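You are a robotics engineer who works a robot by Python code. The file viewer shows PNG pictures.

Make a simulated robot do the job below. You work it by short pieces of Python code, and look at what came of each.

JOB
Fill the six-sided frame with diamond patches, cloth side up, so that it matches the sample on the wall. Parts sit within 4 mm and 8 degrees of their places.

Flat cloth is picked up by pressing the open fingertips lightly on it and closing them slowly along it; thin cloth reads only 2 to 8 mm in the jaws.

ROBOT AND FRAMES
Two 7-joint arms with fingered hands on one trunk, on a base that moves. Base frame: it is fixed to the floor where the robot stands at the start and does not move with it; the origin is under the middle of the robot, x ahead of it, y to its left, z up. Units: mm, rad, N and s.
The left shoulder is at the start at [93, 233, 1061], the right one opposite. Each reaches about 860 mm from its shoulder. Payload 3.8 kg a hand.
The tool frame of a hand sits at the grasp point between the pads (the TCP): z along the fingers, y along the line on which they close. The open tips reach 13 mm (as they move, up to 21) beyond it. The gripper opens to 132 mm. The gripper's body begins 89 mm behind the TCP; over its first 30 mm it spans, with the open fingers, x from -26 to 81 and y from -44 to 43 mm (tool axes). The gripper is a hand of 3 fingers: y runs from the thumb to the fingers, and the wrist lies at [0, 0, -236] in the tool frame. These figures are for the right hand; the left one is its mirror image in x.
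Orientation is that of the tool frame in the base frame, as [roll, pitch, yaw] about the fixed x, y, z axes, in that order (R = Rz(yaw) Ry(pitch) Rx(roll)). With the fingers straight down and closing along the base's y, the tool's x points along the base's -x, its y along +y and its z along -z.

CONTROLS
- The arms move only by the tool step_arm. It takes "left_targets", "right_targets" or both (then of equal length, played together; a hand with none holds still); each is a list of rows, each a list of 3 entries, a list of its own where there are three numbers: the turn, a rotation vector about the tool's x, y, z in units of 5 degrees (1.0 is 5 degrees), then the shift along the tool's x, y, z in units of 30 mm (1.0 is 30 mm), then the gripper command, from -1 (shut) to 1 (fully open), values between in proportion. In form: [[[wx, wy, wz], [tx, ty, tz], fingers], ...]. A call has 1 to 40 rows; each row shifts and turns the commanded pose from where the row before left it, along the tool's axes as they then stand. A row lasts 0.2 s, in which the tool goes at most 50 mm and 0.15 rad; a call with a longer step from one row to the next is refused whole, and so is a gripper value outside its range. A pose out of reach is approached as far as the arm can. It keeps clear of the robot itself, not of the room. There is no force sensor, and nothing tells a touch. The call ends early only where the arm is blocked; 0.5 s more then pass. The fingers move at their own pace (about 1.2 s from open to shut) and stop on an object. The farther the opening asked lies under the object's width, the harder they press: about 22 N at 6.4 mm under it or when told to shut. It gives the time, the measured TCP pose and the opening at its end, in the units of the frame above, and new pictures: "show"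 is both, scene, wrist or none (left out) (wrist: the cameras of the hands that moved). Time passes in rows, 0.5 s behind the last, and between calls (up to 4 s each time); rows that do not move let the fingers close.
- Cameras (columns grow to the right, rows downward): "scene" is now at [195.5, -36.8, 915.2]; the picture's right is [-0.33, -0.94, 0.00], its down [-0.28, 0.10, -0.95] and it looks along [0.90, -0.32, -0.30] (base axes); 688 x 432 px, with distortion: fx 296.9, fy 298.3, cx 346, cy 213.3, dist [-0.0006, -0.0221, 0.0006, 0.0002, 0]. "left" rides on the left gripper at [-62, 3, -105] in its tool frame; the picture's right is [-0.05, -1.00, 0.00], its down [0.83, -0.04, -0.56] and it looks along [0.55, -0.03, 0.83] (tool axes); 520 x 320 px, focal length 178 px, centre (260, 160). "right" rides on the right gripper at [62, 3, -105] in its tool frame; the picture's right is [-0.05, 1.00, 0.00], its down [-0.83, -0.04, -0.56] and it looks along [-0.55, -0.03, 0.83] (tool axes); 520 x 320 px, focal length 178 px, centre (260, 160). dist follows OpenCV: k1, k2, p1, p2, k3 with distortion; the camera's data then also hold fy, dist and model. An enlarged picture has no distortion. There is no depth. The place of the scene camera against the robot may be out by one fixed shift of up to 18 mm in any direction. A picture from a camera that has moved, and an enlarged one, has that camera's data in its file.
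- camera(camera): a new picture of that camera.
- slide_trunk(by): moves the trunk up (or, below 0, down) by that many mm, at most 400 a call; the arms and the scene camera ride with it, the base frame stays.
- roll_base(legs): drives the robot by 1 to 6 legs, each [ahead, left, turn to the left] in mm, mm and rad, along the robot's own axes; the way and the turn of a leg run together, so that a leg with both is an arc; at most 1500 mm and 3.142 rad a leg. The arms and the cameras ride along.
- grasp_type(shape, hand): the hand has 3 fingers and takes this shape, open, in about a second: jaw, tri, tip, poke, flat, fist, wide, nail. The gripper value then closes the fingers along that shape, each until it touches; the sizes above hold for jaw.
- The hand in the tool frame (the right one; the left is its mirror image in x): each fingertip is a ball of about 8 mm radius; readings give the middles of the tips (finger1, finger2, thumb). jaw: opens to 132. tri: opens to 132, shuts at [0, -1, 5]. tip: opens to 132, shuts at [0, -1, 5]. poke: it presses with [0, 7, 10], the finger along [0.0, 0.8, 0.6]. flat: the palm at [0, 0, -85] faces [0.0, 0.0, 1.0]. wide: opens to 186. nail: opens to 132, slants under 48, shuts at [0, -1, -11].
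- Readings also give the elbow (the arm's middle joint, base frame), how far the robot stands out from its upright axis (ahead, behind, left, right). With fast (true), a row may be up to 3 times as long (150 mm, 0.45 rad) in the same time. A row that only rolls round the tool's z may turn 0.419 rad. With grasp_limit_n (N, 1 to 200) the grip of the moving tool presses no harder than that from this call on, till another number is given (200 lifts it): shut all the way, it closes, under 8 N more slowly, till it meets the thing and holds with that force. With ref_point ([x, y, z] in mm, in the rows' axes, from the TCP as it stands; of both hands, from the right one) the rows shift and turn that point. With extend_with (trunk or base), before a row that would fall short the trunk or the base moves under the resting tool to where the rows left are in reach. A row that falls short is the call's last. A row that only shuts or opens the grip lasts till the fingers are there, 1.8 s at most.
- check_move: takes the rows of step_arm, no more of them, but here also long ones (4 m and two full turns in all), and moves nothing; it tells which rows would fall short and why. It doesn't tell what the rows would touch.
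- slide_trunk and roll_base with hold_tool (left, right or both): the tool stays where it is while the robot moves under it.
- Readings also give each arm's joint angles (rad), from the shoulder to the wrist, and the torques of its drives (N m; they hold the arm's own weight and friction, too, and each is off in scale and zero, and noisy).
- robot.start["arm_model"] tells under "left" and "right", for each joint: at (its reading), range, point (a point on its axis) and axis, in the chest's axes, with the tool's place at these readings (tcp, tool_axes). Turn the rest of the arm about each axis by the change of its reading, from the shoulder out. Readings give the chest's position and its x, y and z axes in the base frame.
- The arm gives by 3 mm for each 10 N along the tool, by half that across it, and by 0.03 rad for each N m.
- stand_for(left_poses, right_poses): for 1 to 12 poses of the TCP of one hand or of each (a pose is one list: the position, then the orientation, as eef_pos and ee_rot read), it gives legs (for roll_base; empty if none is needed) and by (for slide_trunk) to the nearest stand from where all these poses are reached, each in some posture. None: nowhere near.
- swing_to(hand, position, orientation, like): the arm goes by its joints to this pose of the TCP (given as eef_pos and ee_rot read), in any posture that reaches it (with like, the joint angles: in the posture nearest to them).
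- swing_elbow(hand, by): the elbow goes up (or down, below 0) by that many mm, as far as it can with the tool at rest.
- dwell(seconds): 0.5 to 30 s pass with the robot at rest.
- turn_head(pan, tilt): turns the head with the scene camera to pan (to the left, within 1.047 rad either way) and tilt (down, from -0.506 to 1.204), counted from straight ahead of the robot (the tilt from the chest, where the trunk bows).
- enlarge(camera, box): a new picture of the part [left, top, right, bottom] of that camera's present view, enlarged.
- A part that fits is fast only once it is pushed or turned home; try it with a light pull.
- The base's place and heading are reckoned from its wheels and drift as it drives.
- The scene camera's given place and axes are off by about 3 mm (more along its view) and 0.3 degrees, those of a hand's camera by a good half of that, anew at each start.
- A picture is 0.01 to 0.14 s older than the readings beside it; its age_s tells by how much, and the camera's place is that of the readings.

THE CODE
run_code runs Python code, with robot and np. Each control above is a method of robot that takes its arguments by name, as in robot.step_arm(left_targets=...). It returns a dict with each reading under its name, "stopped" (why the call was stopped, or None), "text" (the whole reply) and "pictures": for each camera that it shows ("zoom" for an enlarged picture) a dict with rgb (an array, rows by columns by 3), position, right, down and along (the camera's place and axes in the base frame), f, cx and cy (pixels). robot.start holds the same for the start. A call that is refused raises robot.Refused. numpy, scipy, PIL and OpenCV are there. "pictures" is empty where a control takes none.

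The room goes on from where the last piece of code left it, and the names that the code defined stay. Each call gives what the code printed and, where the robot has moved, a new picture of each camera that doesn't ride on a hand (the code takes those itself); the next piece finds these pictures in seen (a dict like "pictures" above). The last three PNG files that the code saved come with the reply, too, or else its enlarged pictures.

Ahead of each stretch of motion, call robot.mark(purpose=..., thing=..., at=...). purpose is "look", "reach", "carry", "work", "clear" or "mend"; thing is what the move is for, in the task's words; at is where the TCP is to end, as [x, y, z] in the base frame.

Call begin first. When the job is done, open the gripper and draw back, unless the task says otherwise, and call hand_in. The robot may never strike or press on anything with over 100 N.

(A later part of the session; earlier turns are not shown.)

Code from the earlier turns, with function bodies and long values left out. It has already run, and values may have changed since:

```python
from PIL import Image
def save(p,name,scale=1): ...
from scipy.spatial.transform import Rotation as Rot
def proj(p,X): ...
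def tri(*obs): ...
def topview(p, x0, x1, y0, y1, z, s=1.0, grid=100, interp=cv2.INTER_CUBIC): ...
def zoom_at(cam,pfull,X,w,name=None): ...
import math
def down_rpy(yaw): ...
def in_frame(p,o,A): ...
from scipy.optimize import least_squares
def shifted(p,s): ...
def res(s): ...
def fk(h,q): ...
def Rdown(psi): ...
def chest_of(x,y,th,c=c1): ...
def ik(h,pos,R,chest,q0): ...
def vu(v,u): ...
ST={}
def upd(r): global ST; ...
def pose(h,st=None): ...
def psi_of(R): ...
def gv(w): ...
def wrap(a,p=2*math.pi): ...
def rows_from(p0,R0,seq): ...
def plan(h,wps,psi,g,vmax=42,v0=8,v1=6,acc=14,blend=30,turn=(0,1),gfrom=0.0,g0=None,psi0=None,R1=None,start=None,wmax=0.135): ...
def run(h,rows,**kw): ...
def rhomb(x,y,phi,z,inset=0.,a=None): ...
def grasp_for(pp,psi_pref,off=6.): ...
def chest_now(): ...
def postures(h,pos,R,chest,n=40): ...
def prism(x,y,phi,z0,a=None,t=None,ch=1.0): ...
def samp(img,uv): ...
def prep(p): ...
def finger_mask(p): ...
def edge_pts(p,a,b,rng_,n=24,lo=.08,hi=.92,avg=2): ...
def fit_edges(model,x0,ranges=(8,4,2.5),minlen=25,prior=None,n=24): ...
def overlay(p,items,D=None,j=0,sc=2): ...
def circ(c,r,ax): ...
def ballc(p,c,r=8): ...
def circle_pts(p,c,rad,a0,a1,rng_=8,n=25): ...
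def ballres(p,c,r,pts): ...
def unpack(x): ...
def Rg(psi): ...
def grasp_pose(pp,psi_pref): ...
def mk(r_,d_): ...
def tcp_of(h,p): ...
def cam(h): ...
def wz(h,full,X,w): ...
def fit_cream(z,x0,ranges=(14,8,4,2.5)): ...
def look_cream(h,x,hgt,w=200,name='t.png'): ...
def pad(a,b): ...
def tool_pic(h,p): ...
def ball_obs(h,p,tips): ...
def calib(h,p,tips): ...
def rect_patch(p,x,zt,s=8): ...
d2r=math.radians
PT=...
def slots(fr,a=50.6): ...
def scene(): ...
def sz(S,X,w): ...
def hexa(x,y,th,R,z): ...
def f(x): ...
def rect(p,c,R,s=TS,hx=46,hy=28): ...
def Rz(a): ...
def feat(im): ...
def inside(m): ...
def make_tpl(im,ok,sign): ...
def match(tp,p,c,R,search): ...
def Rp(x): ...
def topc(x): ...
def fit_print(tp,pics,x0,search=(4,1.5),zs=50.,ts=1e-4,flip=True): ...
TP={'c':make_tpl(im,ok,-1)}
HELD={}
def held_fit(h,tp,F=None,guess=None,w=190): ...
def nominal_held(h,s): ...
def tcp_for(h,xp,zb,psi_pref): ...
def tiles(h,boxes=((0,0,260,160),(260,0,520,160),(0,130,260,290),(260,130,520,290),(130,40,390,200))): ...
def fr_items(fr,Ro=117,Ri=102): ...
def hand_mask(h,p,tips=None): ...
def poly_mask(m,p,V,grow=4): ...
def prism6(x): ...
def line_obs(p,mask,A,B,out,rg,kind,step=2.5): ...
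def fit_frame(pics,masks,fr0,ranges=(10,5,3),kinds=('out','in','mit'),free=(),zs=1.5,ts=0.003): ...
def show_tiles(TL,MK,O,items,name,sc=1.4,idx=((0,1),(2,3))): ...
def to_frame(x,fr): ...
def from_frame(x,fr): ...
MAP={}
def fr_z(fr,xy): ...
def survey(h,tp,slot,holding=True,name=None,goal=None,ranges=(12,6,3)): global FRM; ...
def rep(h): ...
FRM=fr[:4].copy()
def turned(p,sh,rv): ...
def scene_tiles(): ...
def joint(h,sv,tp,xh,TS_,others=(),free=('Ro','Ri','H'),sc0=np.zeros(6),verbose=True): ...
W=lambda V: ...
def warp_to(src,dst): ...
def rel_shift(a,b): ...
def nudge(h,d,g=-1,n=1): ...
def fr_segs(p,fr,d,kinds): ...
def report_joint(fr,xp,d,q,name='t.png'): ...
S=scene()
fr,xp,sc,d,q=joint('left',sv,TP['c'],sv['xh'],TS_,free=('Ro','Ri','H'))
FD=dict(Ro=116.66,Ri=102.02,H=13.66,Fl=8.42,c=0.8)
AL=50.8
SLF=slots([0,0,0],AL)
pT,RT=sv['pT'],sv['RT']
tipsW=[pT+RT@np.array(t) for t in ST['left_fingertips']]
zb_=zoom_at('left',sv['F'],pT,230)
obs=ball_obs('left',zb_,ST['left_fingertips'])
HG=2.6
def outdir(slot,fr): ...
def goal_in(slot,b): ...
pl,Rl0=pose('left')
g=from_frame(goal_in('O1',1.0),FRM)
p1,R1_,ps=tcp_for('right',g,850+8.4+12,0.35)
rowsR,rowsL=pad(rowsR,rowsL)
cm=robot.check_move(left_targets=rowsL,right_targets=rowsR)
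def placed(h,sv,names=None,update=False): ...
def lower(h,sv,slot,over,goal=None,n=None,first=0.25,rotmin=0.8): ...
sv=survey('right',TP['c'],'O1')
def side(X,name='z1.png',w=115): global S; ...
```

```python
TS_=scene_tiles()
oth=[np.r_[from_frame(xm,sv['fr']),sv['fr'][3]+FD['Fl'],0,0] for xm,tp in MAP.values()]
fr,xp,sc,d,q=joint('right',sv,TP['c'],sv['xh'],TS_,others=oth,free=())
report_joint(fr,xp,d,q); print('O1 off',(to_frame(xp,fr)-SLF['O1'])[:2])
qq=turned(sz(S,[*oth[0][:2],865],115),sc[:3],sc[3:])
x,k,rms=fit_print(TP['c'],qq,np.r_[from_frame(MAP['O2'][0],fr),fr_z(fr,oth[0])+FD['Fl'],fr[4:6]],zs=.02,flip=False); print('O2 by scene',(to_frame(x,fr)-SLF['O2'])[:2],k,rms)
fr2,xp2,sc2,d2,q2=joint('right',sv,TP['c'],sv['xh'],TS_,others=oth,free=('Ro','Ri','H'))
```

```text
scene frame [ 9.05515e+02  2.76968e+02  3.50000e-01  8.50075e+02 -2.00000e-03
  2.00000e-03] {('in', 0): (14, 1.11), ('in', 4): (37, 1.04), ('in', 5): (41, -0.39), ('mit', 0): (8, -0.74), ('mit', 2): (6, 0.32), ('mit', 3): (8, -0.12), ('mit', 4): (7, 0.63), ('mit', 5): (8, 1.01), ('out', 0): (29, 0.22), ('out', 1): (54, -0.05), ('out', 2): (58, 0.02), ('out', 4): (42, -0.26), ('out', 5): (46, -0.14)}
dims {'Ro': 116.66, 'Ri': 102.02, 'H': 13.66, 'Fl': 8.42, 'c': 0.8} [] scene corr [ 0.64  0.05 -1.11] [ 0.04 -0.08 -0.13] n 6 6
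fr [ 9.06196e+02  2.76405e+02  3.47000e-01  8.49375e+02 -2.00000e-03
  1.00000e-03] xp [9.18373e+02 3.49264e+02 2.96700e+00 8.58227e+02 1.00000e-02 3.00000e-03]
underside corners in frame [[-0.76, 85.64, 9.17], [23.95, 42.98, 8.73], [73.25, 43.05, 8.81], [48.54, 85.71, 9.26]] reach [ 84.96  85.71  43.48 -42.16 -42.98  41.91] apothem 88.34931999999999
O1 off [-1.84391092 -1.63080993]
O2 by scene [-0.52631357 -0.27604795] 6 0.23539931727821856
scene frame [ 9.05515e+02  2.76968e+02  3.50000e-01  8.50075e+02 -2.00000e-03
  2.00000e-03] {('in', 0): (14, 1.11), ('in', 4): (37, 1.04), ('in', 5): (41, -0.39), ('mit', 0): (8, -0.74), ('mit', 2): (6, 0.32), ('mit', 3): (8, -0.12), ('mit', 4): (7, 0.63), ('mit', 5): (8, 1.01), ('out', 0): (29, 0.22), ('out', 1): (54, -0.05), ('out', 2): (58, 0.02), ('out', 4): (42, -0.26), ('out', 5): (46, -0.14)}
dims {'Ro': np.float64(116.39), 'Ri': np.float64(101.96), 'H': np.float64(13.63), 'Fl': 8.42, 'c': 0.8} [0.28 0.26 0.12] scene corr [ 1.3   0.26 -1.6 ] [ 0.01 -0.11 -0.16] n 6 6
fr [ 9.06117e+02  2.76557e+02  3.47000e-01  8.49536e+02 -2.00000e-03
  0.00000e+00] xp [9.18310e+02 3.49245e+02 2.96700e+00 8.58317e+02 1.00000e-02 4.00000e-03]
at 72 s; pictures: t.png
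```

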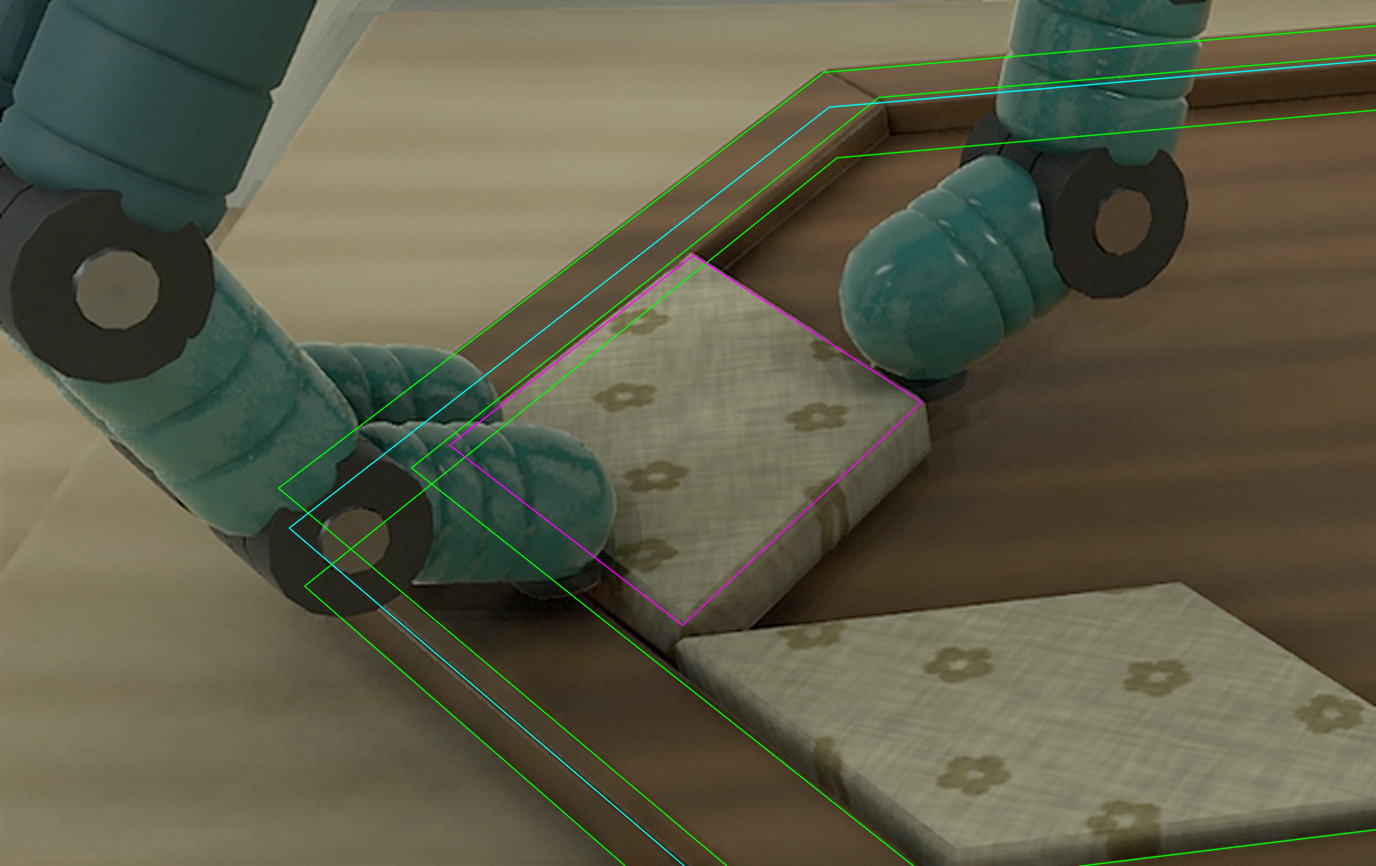

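```python
def err(sv,slot,goal=None):
    return sv['xh'][:2]-from_frame(SLF[slot] if goal is None else goal,sv['fr'])[:2]
nudge('right',[1.05,2.1,0])
sv=survey('right',TP['c'],'O1')
def release(h,sv,slot,tp,w=47):
    robot.mark(purpose='clear',thing='diamond patch laid in the frame',at=[float(v) for v in pose(h)[0]+[0,0,30]])
    run(h,[[[0,0,0],[0,0,0],gv(w)]])
    sv=survey(h,tp,slot); MAP[slot]=(to_frame(sv['xh'],sv['fr']),tp); print(' placed',slot,'off',(MAP[slot][0]-SLF[slot])[:2].round(2)); return sv
if np.linalg.norm(err(sv,'O1'))<0.6:
    sv=release('right',sv,'O1',TP['c'])
side([*sv['xh'][:2],865])
```

```text
right t 72.7 [913.1 349.9 860. ] psi 20.1 w 35.0 q [1.56, 0.55, -1.53, 1.16, -1.5, 1.3, 2.15] tq [26.3, 5.2, 3.8, -0.3]
 held right [-6.42 -0.48  2.93] ang -30.06 world tilt [0.75 0.34] n 5 rms 0.23
 frame [905.14 277.63] th 19.86 z 850.22 tilt [-0.03  0.01] in0:18/-0.1 in1:28/0.1 in4:25/0.5 in5:10/-0.2 mit0:8/0.1 mit5:8/0.1 out0:47/0.0 out1:36/-0.1 out4:20/-0.1 out5:11/-0.1
 error xy [0.19 0.16] ang 0.08 over floor 0.11
right t 73.7 [913.4 350.  860.2] psi 20.1 w 47.7 q [1.56, 0.55, -1.52, 1.16, -1.51, 1.3, 2.15] tq [25.5, 5.0, 3.6, -0.6]
 held right [-5.84 -0.61  3.09] ang -30.40 world tilt [-0.43  0.14] n 6 rms 0.16
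 frame [905.19 277.34] th 19.90 z 850.16 tilt [-0.    0.04] in0:18/-0.0 in4:25/0.5 in5:10/-0.2 mit0:8/0.1 mit5:8/0.1 out0:49/0.0 out1:36/-0.0 out4:20/-0.1 out5:12/-0.1
 error xy [0.01 0.25] ang -0.28 over floor 0.16
 placed O1 off [0.09 0.23]
at 74 s; pictures: scene, z1.png
```

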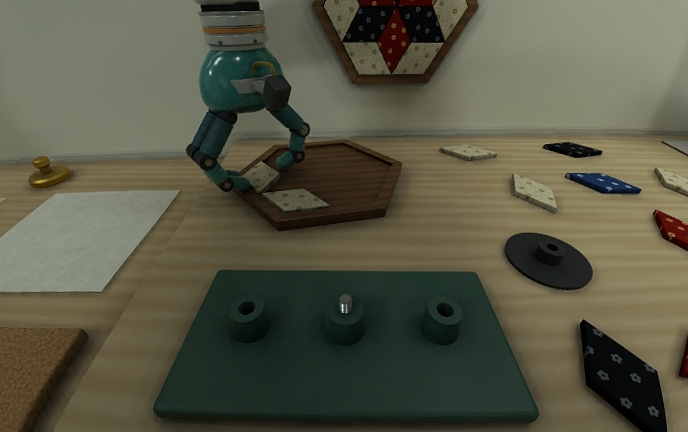

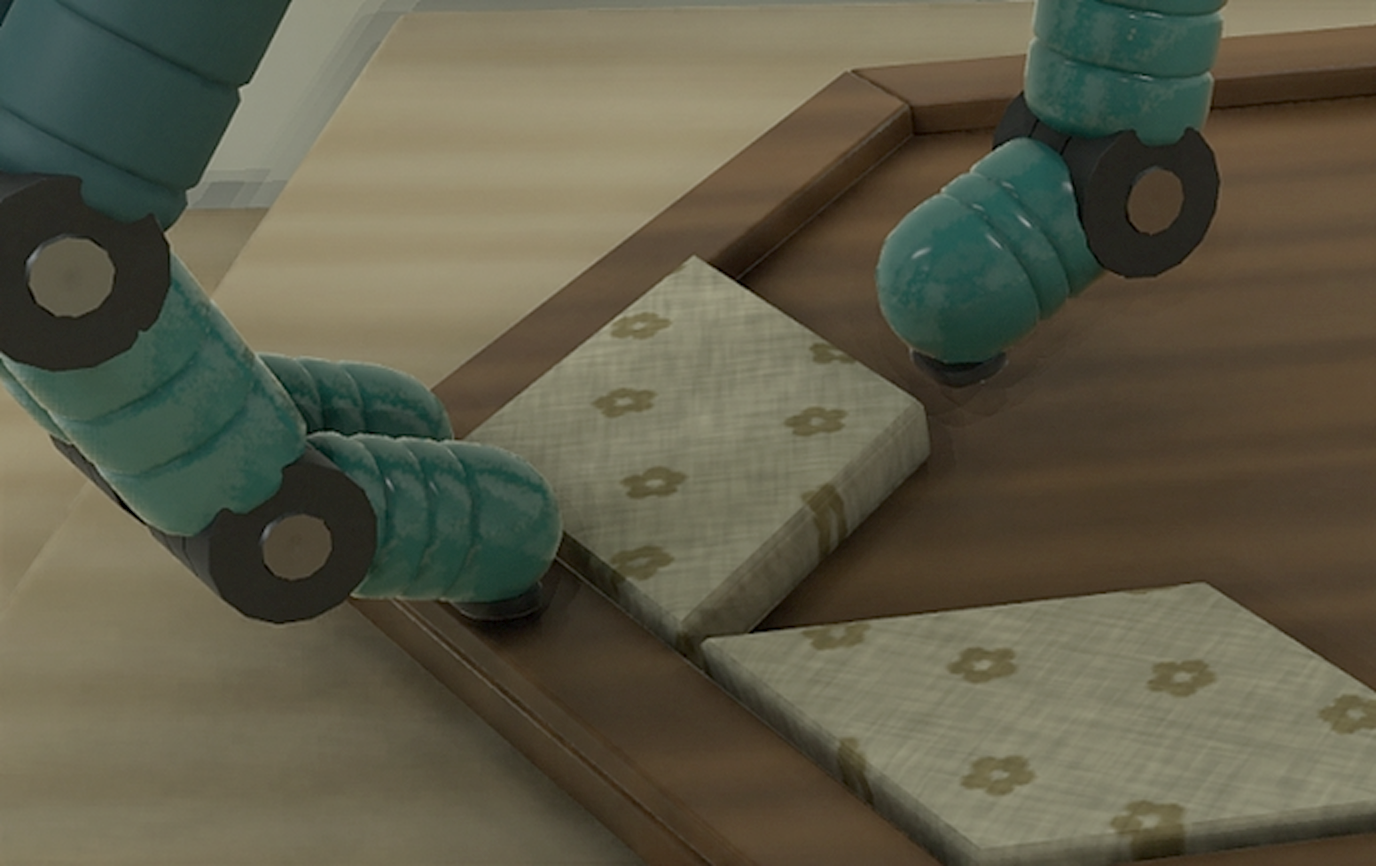

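```python
PT0={k:list(v) for k,v in PT.items()}
for k in PT: PT[k]=[PT0[k][0]+13,PT0[k][1]+17,PT0[k][2]]
S=scene()
for n in('c3','c2'):
    p=sz(S,[*PT[n][:2],858],115); x,k,rms=fit_print(TP['c'],p,[*PT[n],849.8],search=(6,2),zs=.02); print(n,x[:3].round(2),k,rms)
    if k>=4: PT[n]=[x[0],x[1],wrap(x[2],math.pi)]
ZTC=849.8
def travel(h,p1,ps,g,R1_,up=905,via=(),vmax=42,v0=7,start=None,go=True,turn=(0.1,0.9)):
    p0=(start or pose(h))[0]; p1=np.array(p1,float); d=p1[:2]-p0[:2]; d=d/np.linalg.norm(d)
    rows=plan(h,[[*p0[:2],up],*via,[*p1[:2],max(up,p1[2]+12)],p1],ps,g,vmax=vmax,v0=v0,v1=4,acc=11,blend=[24]+[60]*len(via)+[28],R1=R1_,turn=turn,start=start)
    cm=robot.check_move(**{h+'_targets':rows})
    if 'fall short' in cm['text']: print(cm['text']); return False
    if go: run(h,rows)
    return True
def go_pick(n,psi_pref,name,**kw):
    ps,s,xy=grasp_pose(PT[n],psi_pref); print(n,'psi %.1f s %d'%(math.degrees(ps),s))
    robot.mark(purpose='reach',thing=name,at=[*xy,852.5])
    return travel('right',[*xy,ZTC+27],ps,gv(49),Rg(ps),**kw)
def look_print(n,tp,hgt,x0=None,search=(6,2),name=None,zs=3):
    F=cam('right'); pT,RT=tcp_of('right',F); x0=PT[n] if x0 is None else x0
    z_=zoom_at('right',F,[*x0[:2],pT[2]-hgt+8],200 if hgt<15 else 175)
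    x,k,rms=fit_print(tp,z_,[*x0[:3],pT[2]-hgt],search=search,zs=zs)
    print(' ',n,x[:4].round(2),'height %.2f'%(pT[2]-x[3]),'in tool',(RT.T@(x[[0,1,3]]-pT)).round(2),'ang %.2f'%math.degrees(wrap(x[2]-psi_of(RT),math.pi)),'n',k,'rms %.2f'%rms)
    if name: Image.fromarray(overlay(z_,[(prism6(x)[4:8],(0,255,0))])).save(name)
    return x,pT,RT,z_,k
if go_pick('c3',0.3,'cream diamond patch near the wall'):
    x,pT,RT,z_,k=look_print('c3',TP['c'],27,name='t.png')
```

```text
c3 [895.35  36.95   4.08] 6 0.6081636248924958
c2 [ 7.7093e+02  4.1360e+01 -2.5000e-01] 6 0.4930562452983573
c3 psi 23.6 s -1
right t 76.6 [900.2  39.1 876.7] psi 23.7 w 49.3 q [1.4, 1.18, -1.5, 1.32, -1.44, 1.25, 1.58] tq [21.4, 6.9, 3.7, -0.6]
  c3 [893.13  41.49   4.08 849.03] height 28.18 in tool [ 5.92  4.13 28.12] ang 29.91 n 6 rms 0.12
at 77 s; pictures: scene, t.png
```

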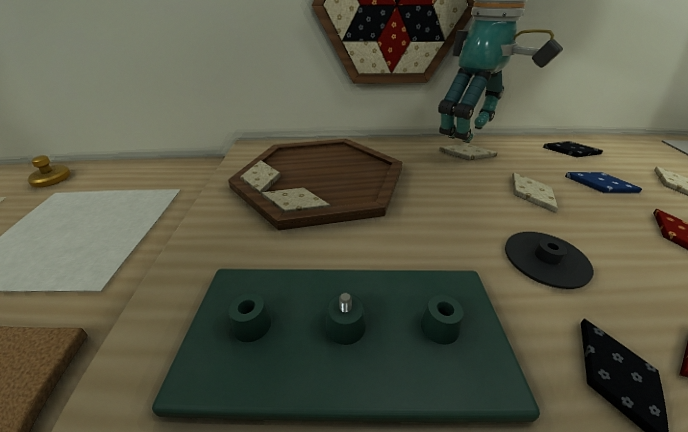

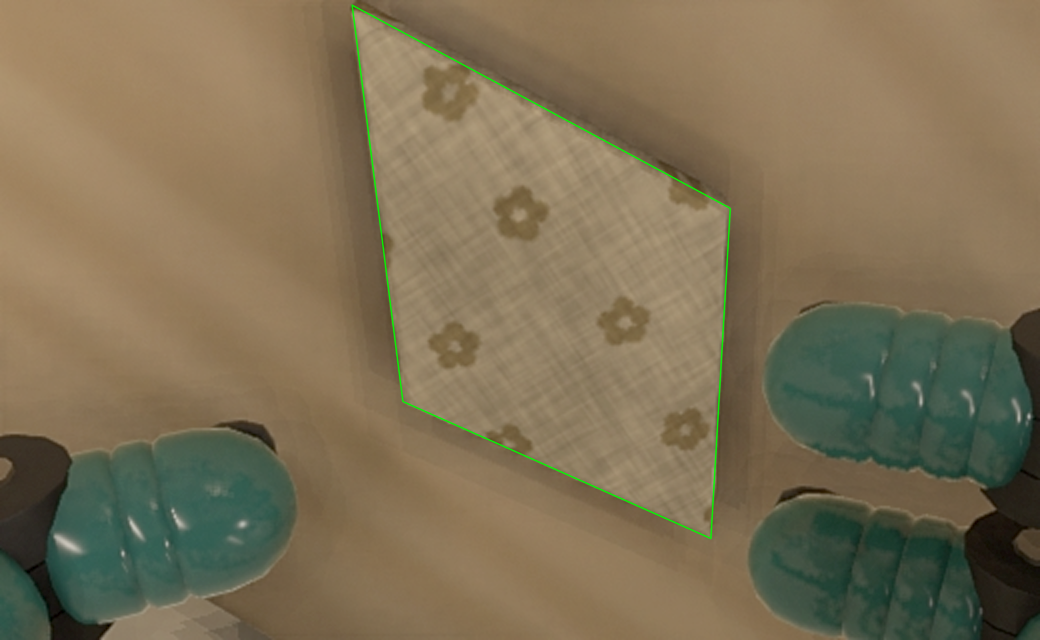

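```python
def grab(n,tp,x,pT,RT):
    ps,s,xy=grasp_pose(x,psi_of(RT)+(2*math.pi if psi_of(RT)<-1.9 else 0))
    run('right',plan('right',[[*xy,x[3]+15],[*xy,x[3]+HG]],ps,gv(49),vmax=9,v0=5,v1=2,acc=4,blend=4,R1=Rg(ps),turn=(0,.5),start=(pT,RT)))
    for it in range(3):
        x,pT,RT,z_,k=look_print(n,tp,HG,x0=x,search=(4,1.5))
        ps,s,xy=grasp_pose(x,psi_of(RT)+(2*math.pi if psi_of(RT)<-1.9 else 0)); d=np.r_[xy,x[3]+HG]-pT; dt=RT.T@d
        if abs(d[2])<0.65 and abs(dt[0])<2.0 and abs(dt[1])<2.2 and k>=4: break
        if it==2 or k<4: print('not ready'); return None
        nudge('right',d,gv(49))
    run('right',[[[0,0,0],[0,0,0],-1]],grasp_limit_n=5)
    HELD['right']=(RT.T@(x[[0,1,3]]-pT),RT.T@Rp(x))
    xh,zh=held_fit('right',tp)
    return xh if 32.5<ST['right_grip_width']<38.5 else None
def carry(slot,tp,psi_pref,name,goal=None,over=12,**kw):
    g=from_frame(SLF[slot] if goal is None else goal,FRM); p1,R1_,ps=tcp_for('right',g,ZTC+FD['Fl']+over,psi_pref); print(slot,p1.round(1),'psi %.1f'%math.degrees(ps))
    robot.mark(purpose='carry',thing=name,at=[*p1[:2],p1[2]-over+1])
    if travel('right',p1,ps,-1,R1_,v0=5,vmax=38,**kw): return survey('right',tp,slot,name='t.png',ranges=(14,7,4,3))
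xh=grab('c3',TP['c'],x,pT,RT)
if xh is not None:
    sv=carry('O5',TP['c'],0.35,'cream diamond patch to the far-right corner of the frame',goal=goal_in('O5',1.2))
```

```text
right t 78.0 [898.1  43.7 853.5] psi 23.7 w 49.3 q [1.36, 1.16, -1.51, 1.31, -1.46, 1.21, 1.59] tq [20.8, 7.0, 3.7, -0.9]
  c3 [892.61  40.24   4.08 849.47] height 2.67 in tool [ 5.96 -1.66  2.69] ang 29.96 n 6 rms 0.10
right t 79.2 [898.1  43.8 853.7] psi 23.7 w 35.5 q [1.36, 1.16, -1.51, 1.31, -1.46, 1.21, 1.59] tq [20.7, 7.1, 3.6, -0.9]
 held right [ 6.28 -0.42  2.26] ang 29.73 world tilt [-1.03 -0.17] n 5 rms 0.13
O5 [968.3 231.6 872.5] psi 20.2
right t 81.8 [969.4 231.7 870.3] psi 19.9 w 35.6 q [1.52, 0.68, -1.51, 0.95, -1.44, 1.32, 1.8] tq [26.2, 6.4, 3.1, -0.6]
 held right [ 6.35 -0.4   2.08] ang 29.65 world tilt [-0.69  0.1 ] n 5 rms 0.16
 frame [906.38 276.21] th 20.05 z 850.30 tilt [-0.19  0.01] in4:20/-0.6 mit0:5/0.1 mit1:10/-0.1 out0:10/0.1 out1:15/-0.1 out4:58/0.1 out5:62/-0.0
 error xy [-0.53  2.17] ang -0.32 over floor 10.74
at 82 s; pictures: scene, t.png
```

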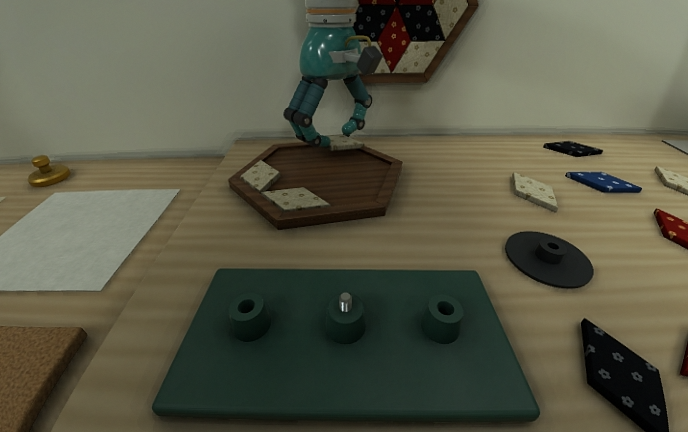

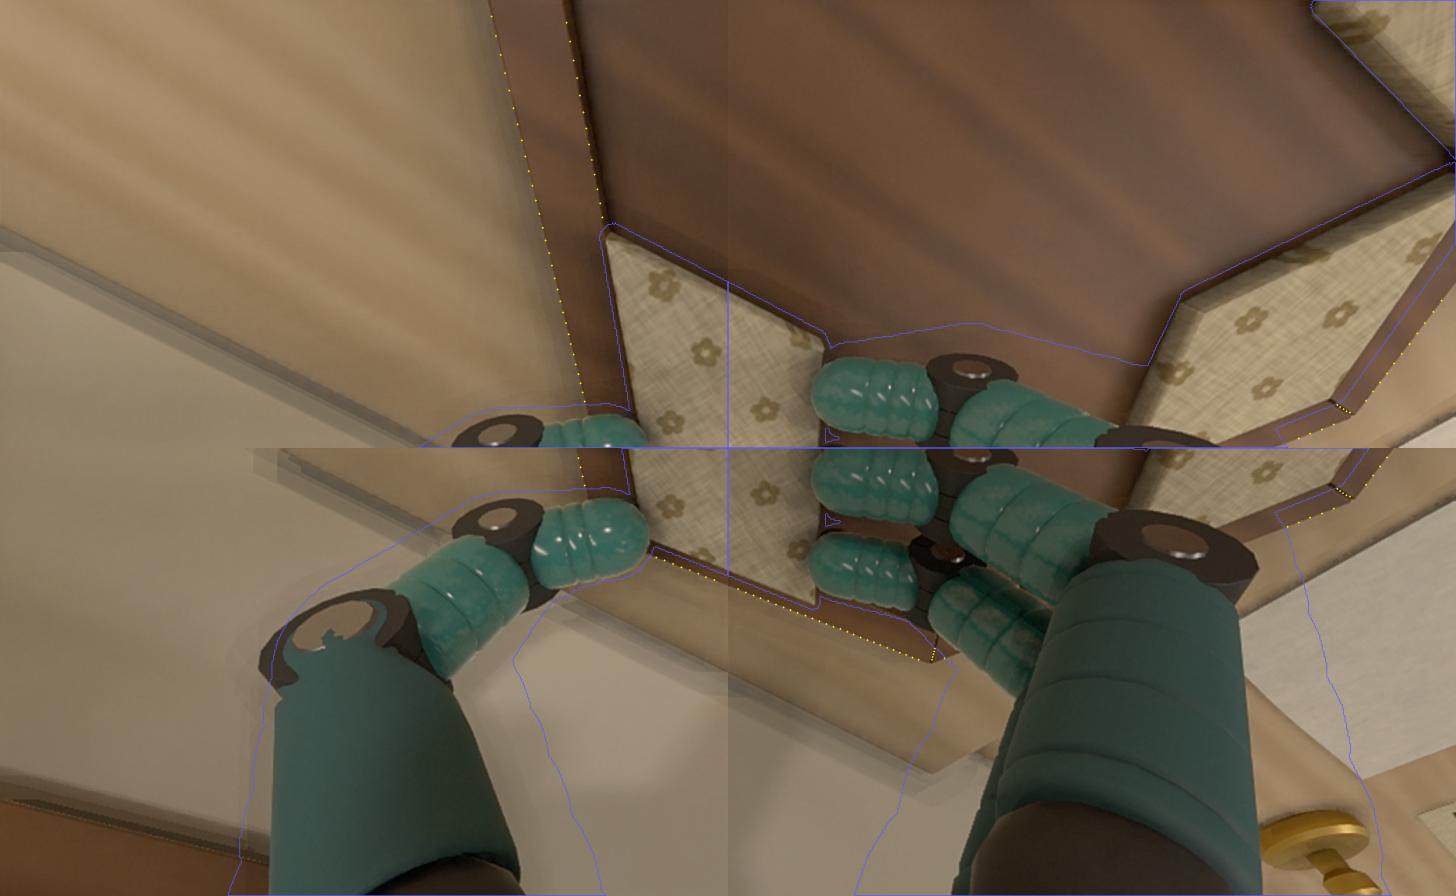

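```python
def tilt_of(sv): return math.degrees(np.linalg.norm(sv['xh'][4:6]-sv['fr'][4:6]))
def over_of(sv): return sv['xh'][3]-fr_z(sv['fr'],sv['xh'])-FD['Fl']
def seat(sv,slot,tp,start_goal,over=1.0,goal=None,tol=0.5,rel=True):
    lower('right',sv,slot,over,goal=start_goal)
    for it in range(3):
        sv=survey('right',tp,slot,goal=goal); e=err(sv,slot,goal); ov=over_of(sv)
        if tilt_of(sv)>2.5: print('tilted'); return sv,False
        if np.linalg.norm(e)<tol and ov<over+1.0: break
        if it==2: return sv,False
        nudge('right',[-e[0],-e[1],min(0,over-ov) if ov>over+0.5 else 0])
    if rel: sv=release('right',sv,slot,tp)
    return sv,True
sv,ok=seat(sv,'O5',TP['c'],goal_in('O5',1.3))
side([*sv['xh'][:2],865])
```

```text
move [-0.48 -1.31 -9.74] [0.   0.   0.32]
right t 82.9 [969.8 227.9 860.6] psi 19.9 w 35.6 q [1.51, 0.67, -1.51, 0.94, -1.45, 1.3, 1.79] tq [26.4, 6.5, 3.1, -0.7]
 held right [ 6.32 -0.41  2.11] ang 29.66 world tilt [-0.61  0.03] n 5 rms 0.16
 frame [904.87 277.8 ] th 19.91 z 849.11 tilt [-0.33  0.02] in4:20/-0.3 in5:27/-0.3 mit0:4/-0.1 mit1:8/-0.2 out0:7/0.2 out1:8/-0.1 out4:53/0.1 out5:57/0.1
 error xy [ 0.15 -0.31] ang -0.21 over floor 0.69
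right t 83.9 [969.9 227.7 860.8] psi 19.9 w 48.0 q [1.51, 0.67, -1.51, 0.94, -1.45, 1.3, 1.79] tq [26.4, 6.0, 3.2, -0.8]
 held right [ 6.11 -0.11  2.78] ang 29.72 world tilt [-0.2  -0.09] n 6 rms 0.14
 frame [905.   278.06] th 19.92 z 849.65 tilt [-0.34  0.01] in4:20/-0.3 in5:29/-0.3 mit0:8/-0.0 mit1:10/-0.2 out0:5/0.3 out1:8/-0.0 out4:50/0.1 out5:61/0.1
 error xy [ 0.19 -0.46] ang -0.18 over floor -0.31
 placed O5 off [ 0.02 -0.49]
at 84 s; pictures: scene, z1.png
```

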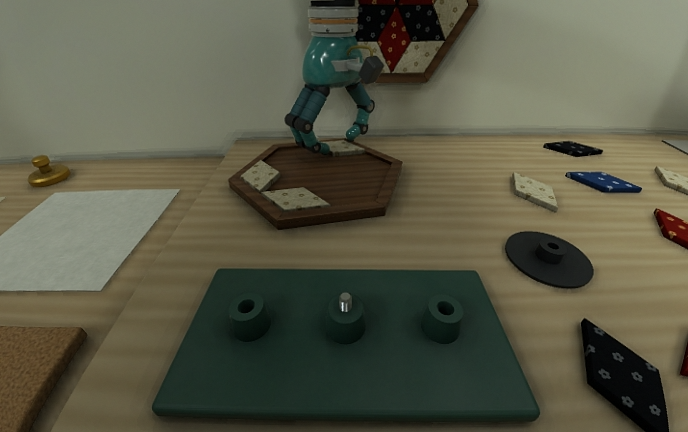

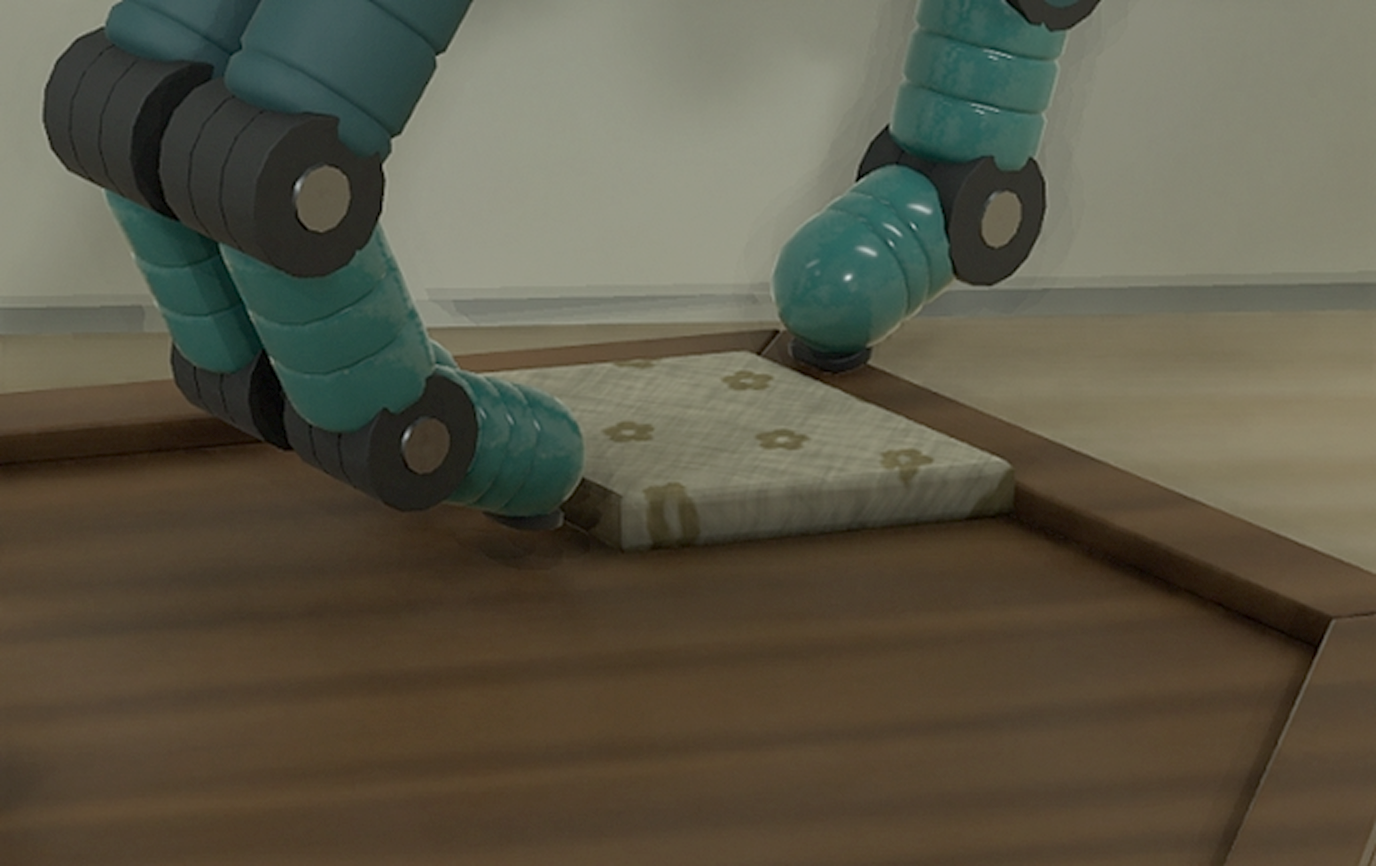

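```python
LD=np.zeros(3)
_travel=travel
def travel(h,p1,ps,g,R1_,**kw):
    global LD
    p0=np.array(kw['via'][-1],float) if kw.get('via') else pose(h)[0]; d=np.array(p1[:2],float)-p0[:2]
    ok=_travel(h,p1,ps,g,R1_,**kw); LD=np.r_[1.05*d/np.linalg.norm(d),0]; return ok
_grab=grab
def grab(n,tp,x,pT,RT): return _grab(n,tp,x,pT-LD,RT)
_seat=seat
def seat(sv,slot,tp,start_goal,**kw):
    sv=dict(sv); sv['pT']=sv['pT']-LD; return _seat(sv,slot,tp,start_goal,**kw)
if go_pick('c2',0.3,'cream diamond patch'):
    x,pT,RT,z_,k=look_print('c2',TP['c'],27)
    xh=grab('c2',TP['c'],x,pT,RT) if k>=5 else None
    if xh is not None:
        sv=carry('O4',TP['c'],0.35,'cream diamond patch to the right corner of the frame',goal=goal_in('O4',1.5))
        placed('right',sv)
```

```text
c2 psi 15.8 s 1
right t 86.6 [763.9  41.7 876.5] psi 16.0 w 49.0 q [1.36, 1.54, -1.57, 1.94, -1.56, 1.13, 1.99] tq [14.3, 5.8, 3.8, -0.7]
  c2 [ 7.7045e+02  4.4840e+01 -2.5000e-01  8.5036e+02] height 26.17 in tool [-6.82  1.55 26.19] ang -30.62 n 6 rms 0.12
right t 88.2 [765.2  42.  853. ] psi 15.6 w 49.0 q [1.32, 1.5, -1.58, 1.92, -1.6, 1.09, 2.02] tq [15.3, 7.2, 3.8, -0.3]
  c2 [ 7.7222e+02  4.4890e+01 -2.5000e-01  8.5036e+02] height 2.53 in tool [-6.95 -0.01  2.53] ang -30.16 n 6 rms 0.14
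right t 89.4 [765.2  41.9 853.3] psi 15.6 w 35.4 q [1.32, 1.5, -1.58, 1.92, -1.6, 1.1, 2.02] tq [14.4, 6.5, 3.6, -0.5]
 held right [-7.03 -0.76  2.69] ang -30.41 world tilt [-0.34 -0.23] n 6 rms 0.14
O4 [885.1 202.8 872.9] psi 20.3
right t 91.9 [883.7 204.2 873.5] psi 20.4 w 35.3 q [1.5, 0.96, -1.54, 1.5, -1.52, 1.26, 2.07] tq [22.9, 6.2, 4.0, -0.4]
 held right [-6.81 -0.78  2.4 ] ang -30.45 world tilt [-1.27  0.6 ] n 6 rms 0.07
 frame [906.04 277.21] th 20.02 z 847.77 tilt [-0.18  0.26] in2:22/0.1 in4:13/-3.1 in5:17/-0.2 mit0:8/0.1 mit2:7/-0.3 mit3:8/-0.1 mit4:19/0.0 mit5:7/0.1 out1:24/-0.1 out2:42/-0.0 out4:47/0.1 out5:39/0.0
 error xy [-2.48  4.7 ] ang -0.12 over floor 13.05
  O2 off goal (-0.26 -0.55) -0.06 deg; moved (0.26 -0.12) n3 rms 0.27
  O5 off goal (-0.37 -0.50) -0.40 deg; moved (-0.39 -0.00) n5 rms 0.21
at 92 s; pictures: scene, t.png
```

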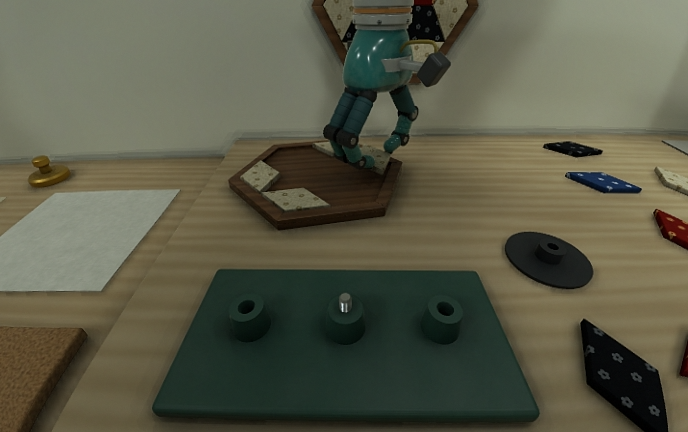

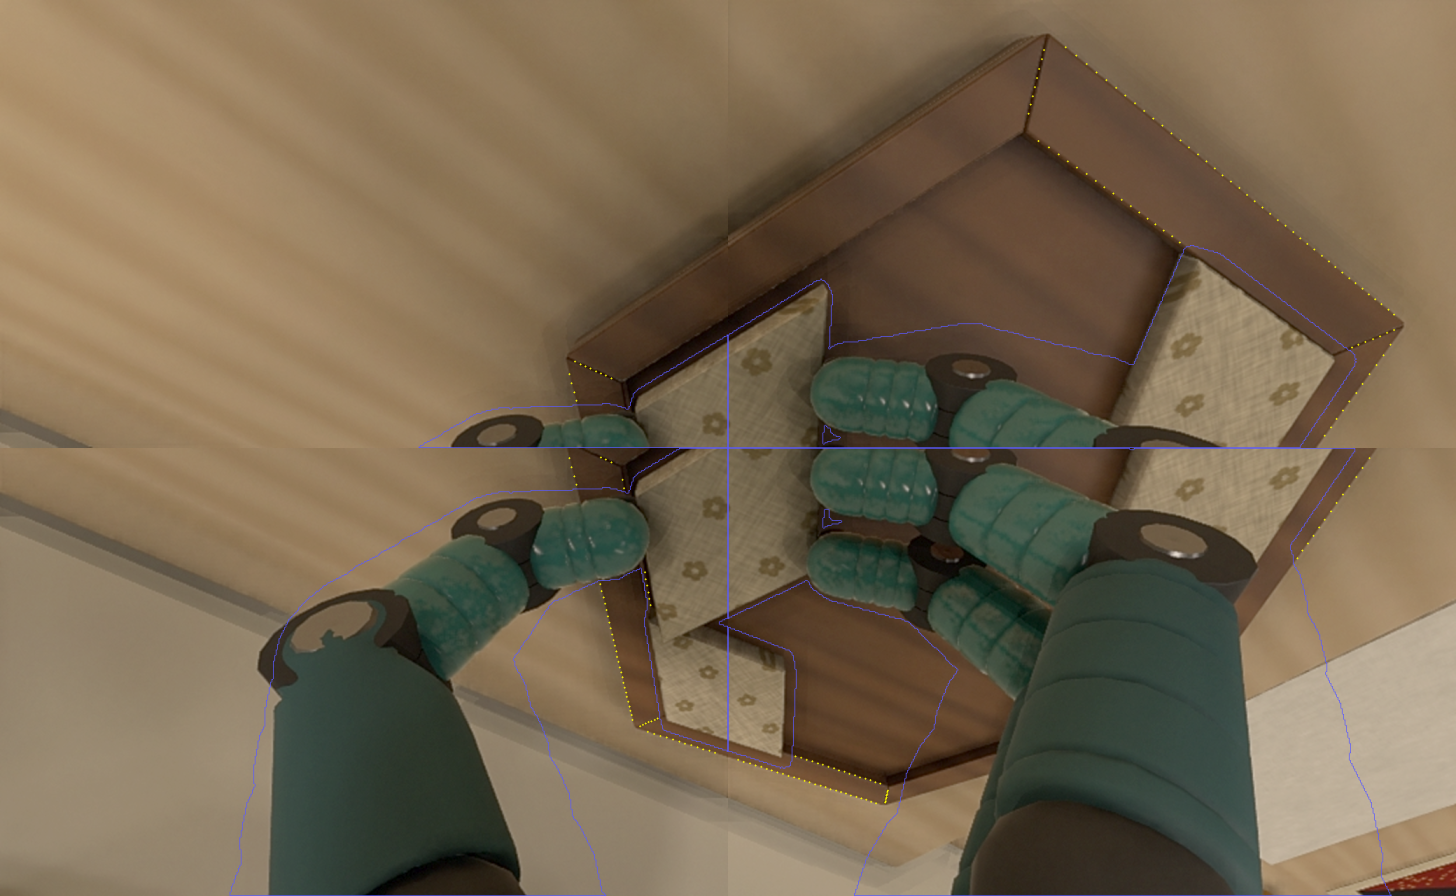

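```python
sv,ok=seat(sv,'O4',TP['c'],goal_in('O4',1.1))
side([*sv['xh'][:2],865])
if ok:
    print([ (round(math.degrees(o[0])),o[1]) for o in grasp_for(PT['c4'],1.4)[:4]])
    for pp_ in (2.2,0.15):
        ps,s,xy=grasp_pose(PT['c4'],pp_); print(travel('right',[*xy,877],ps,gv(49),Rg(ps),go=False))
    for sl_,ps in (('O0',80),('O0',140),('O3',80),('O3',140),('O0',-40)):
        q,e,pts=ik('right',[*from_frame(SLF[sl_],FRM)[:2],861],Rdown(d2r(ps)),chest_now(),np.array(ST['right_joint angles'])); print(sl_,ps,q.round(2),round(e,2))
```

```text
move [  3.29  -2.82 -12.13] [ 1.09 -0.33  0.  ]
right t 93.7 [887.5 200.7 860.4] psi 20.3 w 35.3 q [1.47, 0.96, -1.54, 1.48, -1.52, 1.23, 2.04] tq [21.1, 5.0, 3.6, -0.6]
 held right [-6.64 -0.77  2.17] ang -30.39 world tilt [-0.32  0.19] n 6 rms 0.09
 frame [904.97 277.46] th 20.17 z 849.66 tilt [-0.15  0.11] in2:37/0.3 in5:17/-0.1 mit2:4/-0.6 mit3:8/-0.1 mit4:24/0.1 mit5:7/-0.0 out1:27/-0.1 out2:36/-0.2 out4:41/0.1 out5:37/-0.0
 error xy [0.97 0.91] ang -0.15 over floor 0.58
right t 94.3 [886.9 200.  862.2] psi 20.3 w 35.3 q [1.47, 0.96, -1.54, 1.48, -1.52, 1.23, 2.04] tq [20.1, 5.4, 3.3, -0.8]
 held right [-6.82 -0.78  2.32] ang -30.44 world tilt [-0.48  0.22] n 6 rms 0.07
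 frame [906.81 277.77] th 20.02 z 849.56 tilt [-0.21  0.19] in2:16/0.3 in5:17/-0.1 mit2:3/-0.4 mit3:8/0.0 mit4:24/0.1 mit5:8/0.1 out1:25/-0.0 out2:37/-0.0 out4:40/0.1 out5:37/-0.0
 error xy [0.42 0.89] ang -0.15 over floor 0.22
right t 95.0 [885.6 200.  860.6] psi 20.3 w 35.3 q [1.47, 0.96, -1.54, 1.48, -1.52, 1.23, 2.04] tq [20.2, 5.8, 3.2, -0.6]
 held right [-6.69 -0.72  2.12] ang -30.41 world tilt [-0.48  0.33] n 6 rms 0.07
 frame [905.24 276.48] th 20.11 z 850.41 tilt [-0.13  0.13] in2:37/0.2 in5:16/-0.1 mit2:4/-0.6 mit3:8/-0.1 mit4:24/0.1 mit5:8/0.1 out1:25/-0.1 out2:37/-0.2 out4:40/0.2 out5:37/-0.1
 error xy [-0.21 -0.38] ang -0.18 over floor 0.41
right t 96.1 [885.3 199.6 860.2] psi 20.3 w 47.5 q [1.47, 0.96, -1.54, 1.48, -1.52, 1.23, 2.05] tq [22.3, 5.5, 3.6, -0.7]
 held right [-7.1  -0.58  1.57] ang -30.53 world tilt [-0.59  0.35] n 6 rms 0.12
 frame [906.49 277.43] th 20.14 z 849.41 tilt [-0.29  0.12] in2:16/0.3 in5:17/-0.2 mit2:3/-0.4 mit3:8/-0.0 mit4:24/0.1 mit5:6/0.2 out1:19/-0.1 out2:36/-0.0 out4:39/0.1 out5:36/-0.0
 error xy [-0.3  -0.52] ang -0.24 over floor 0.51
 placed O4 off [-0.46 -0.38]
[(129, -1), (9, 1), (189, 1), (-51, -1)]
True
True
O0 80 [ 1.54  0.44 -1.48  0.72 -1.47  1.35  0.76] 0.01
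O0 140 [ 1.54  0.44 -1.46  0.72 -1.48  1.35 -0.28] 0.01
O3 80 [ 1.5   0.94 -1.56  1.7  -1.59  1.23  1.26] 0.0
O3 140 [ 1.5   0.94 -1.56  1.7  -1.58  1.23  0.21] 0.0
O0 -40 [ 1.55  0.45 -1.52  0.72 -1.43  1.33  2.85] 0.0
at 96 s; pictures: scene, z1.png
```

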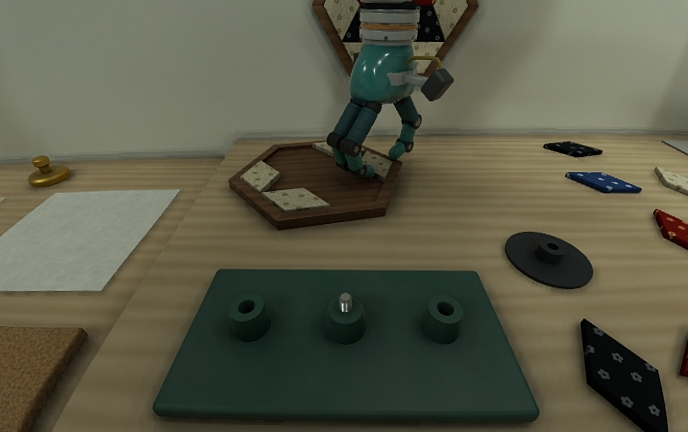

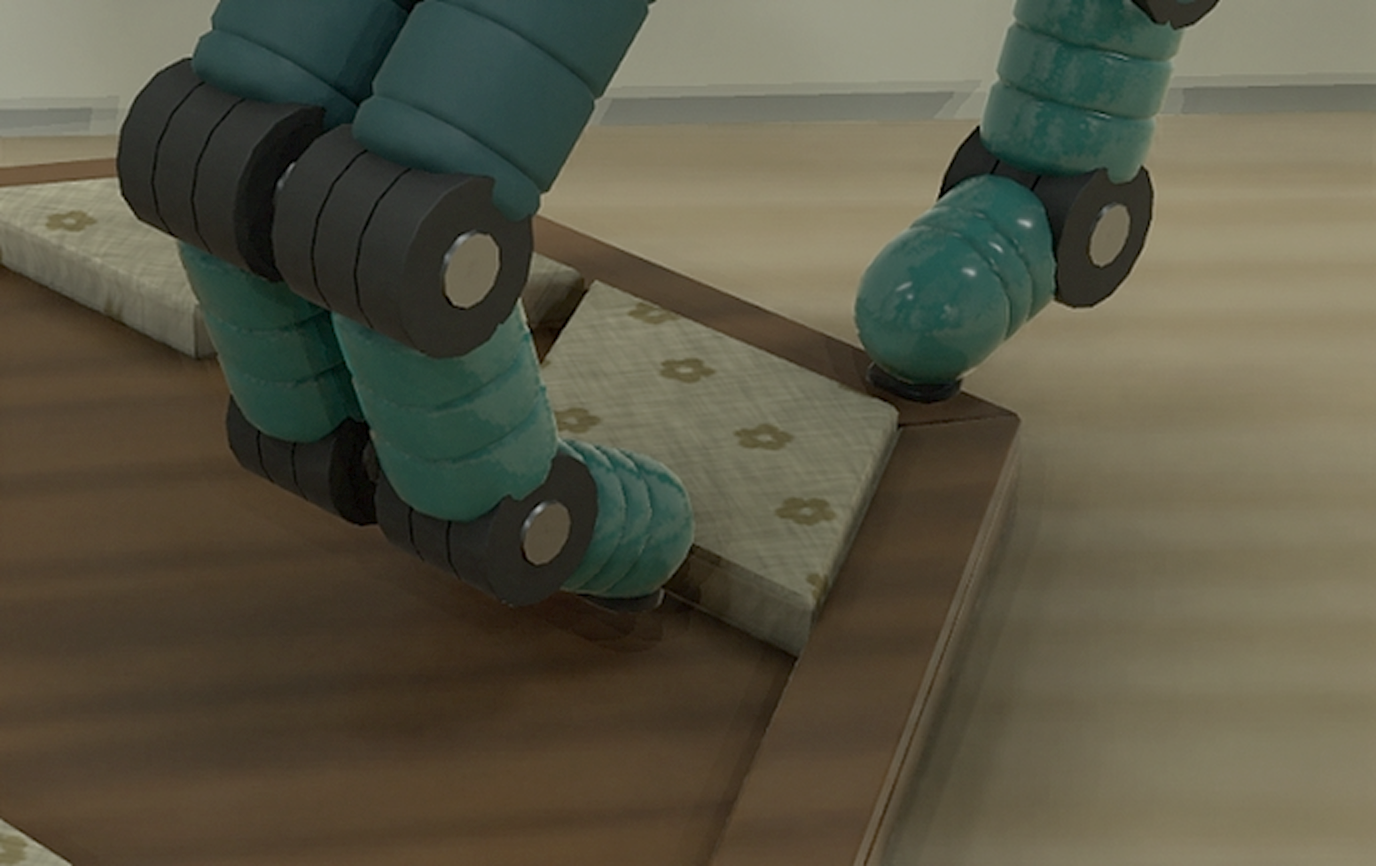

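```python
if go_pick('c4',2.2,'cream diamond patch',turn=(0.05,0.95)):
    x,pT,RT,z_,k=look_print('c4',TP['c'],27,search=(8,2),name='t0.png')
    Fc4=cam('right'); save(Fc4,'right.png',2)
    # note where the red patch by the poster and the others lie, from this view
    Zr3=zoom_at('right',Fc4,[*PT['r3'][:2],858],260); save(Zr3,'z1.png',2)
```

```text
c4 psi 129.0 s -1
right t 100.9 [ 702.1 -160.4  875.4] psi 128.9 w 49.5 q [1.1, 1.83, -1.55, 1.64, -1.27, 0.99, -0.7] tq [10.4, 10.2, 3.6, -1.1]
  c4 [ 7.0739e+02 -1.6562e+02 -3.6000e-01  8.5065e+02] height 24.44 in tool [ 7.27 -0.08 24.41] ang 30.41 n 6 rms 0.17
at 101 s; pictures: scene, t0.png, right.png, z1.png
```

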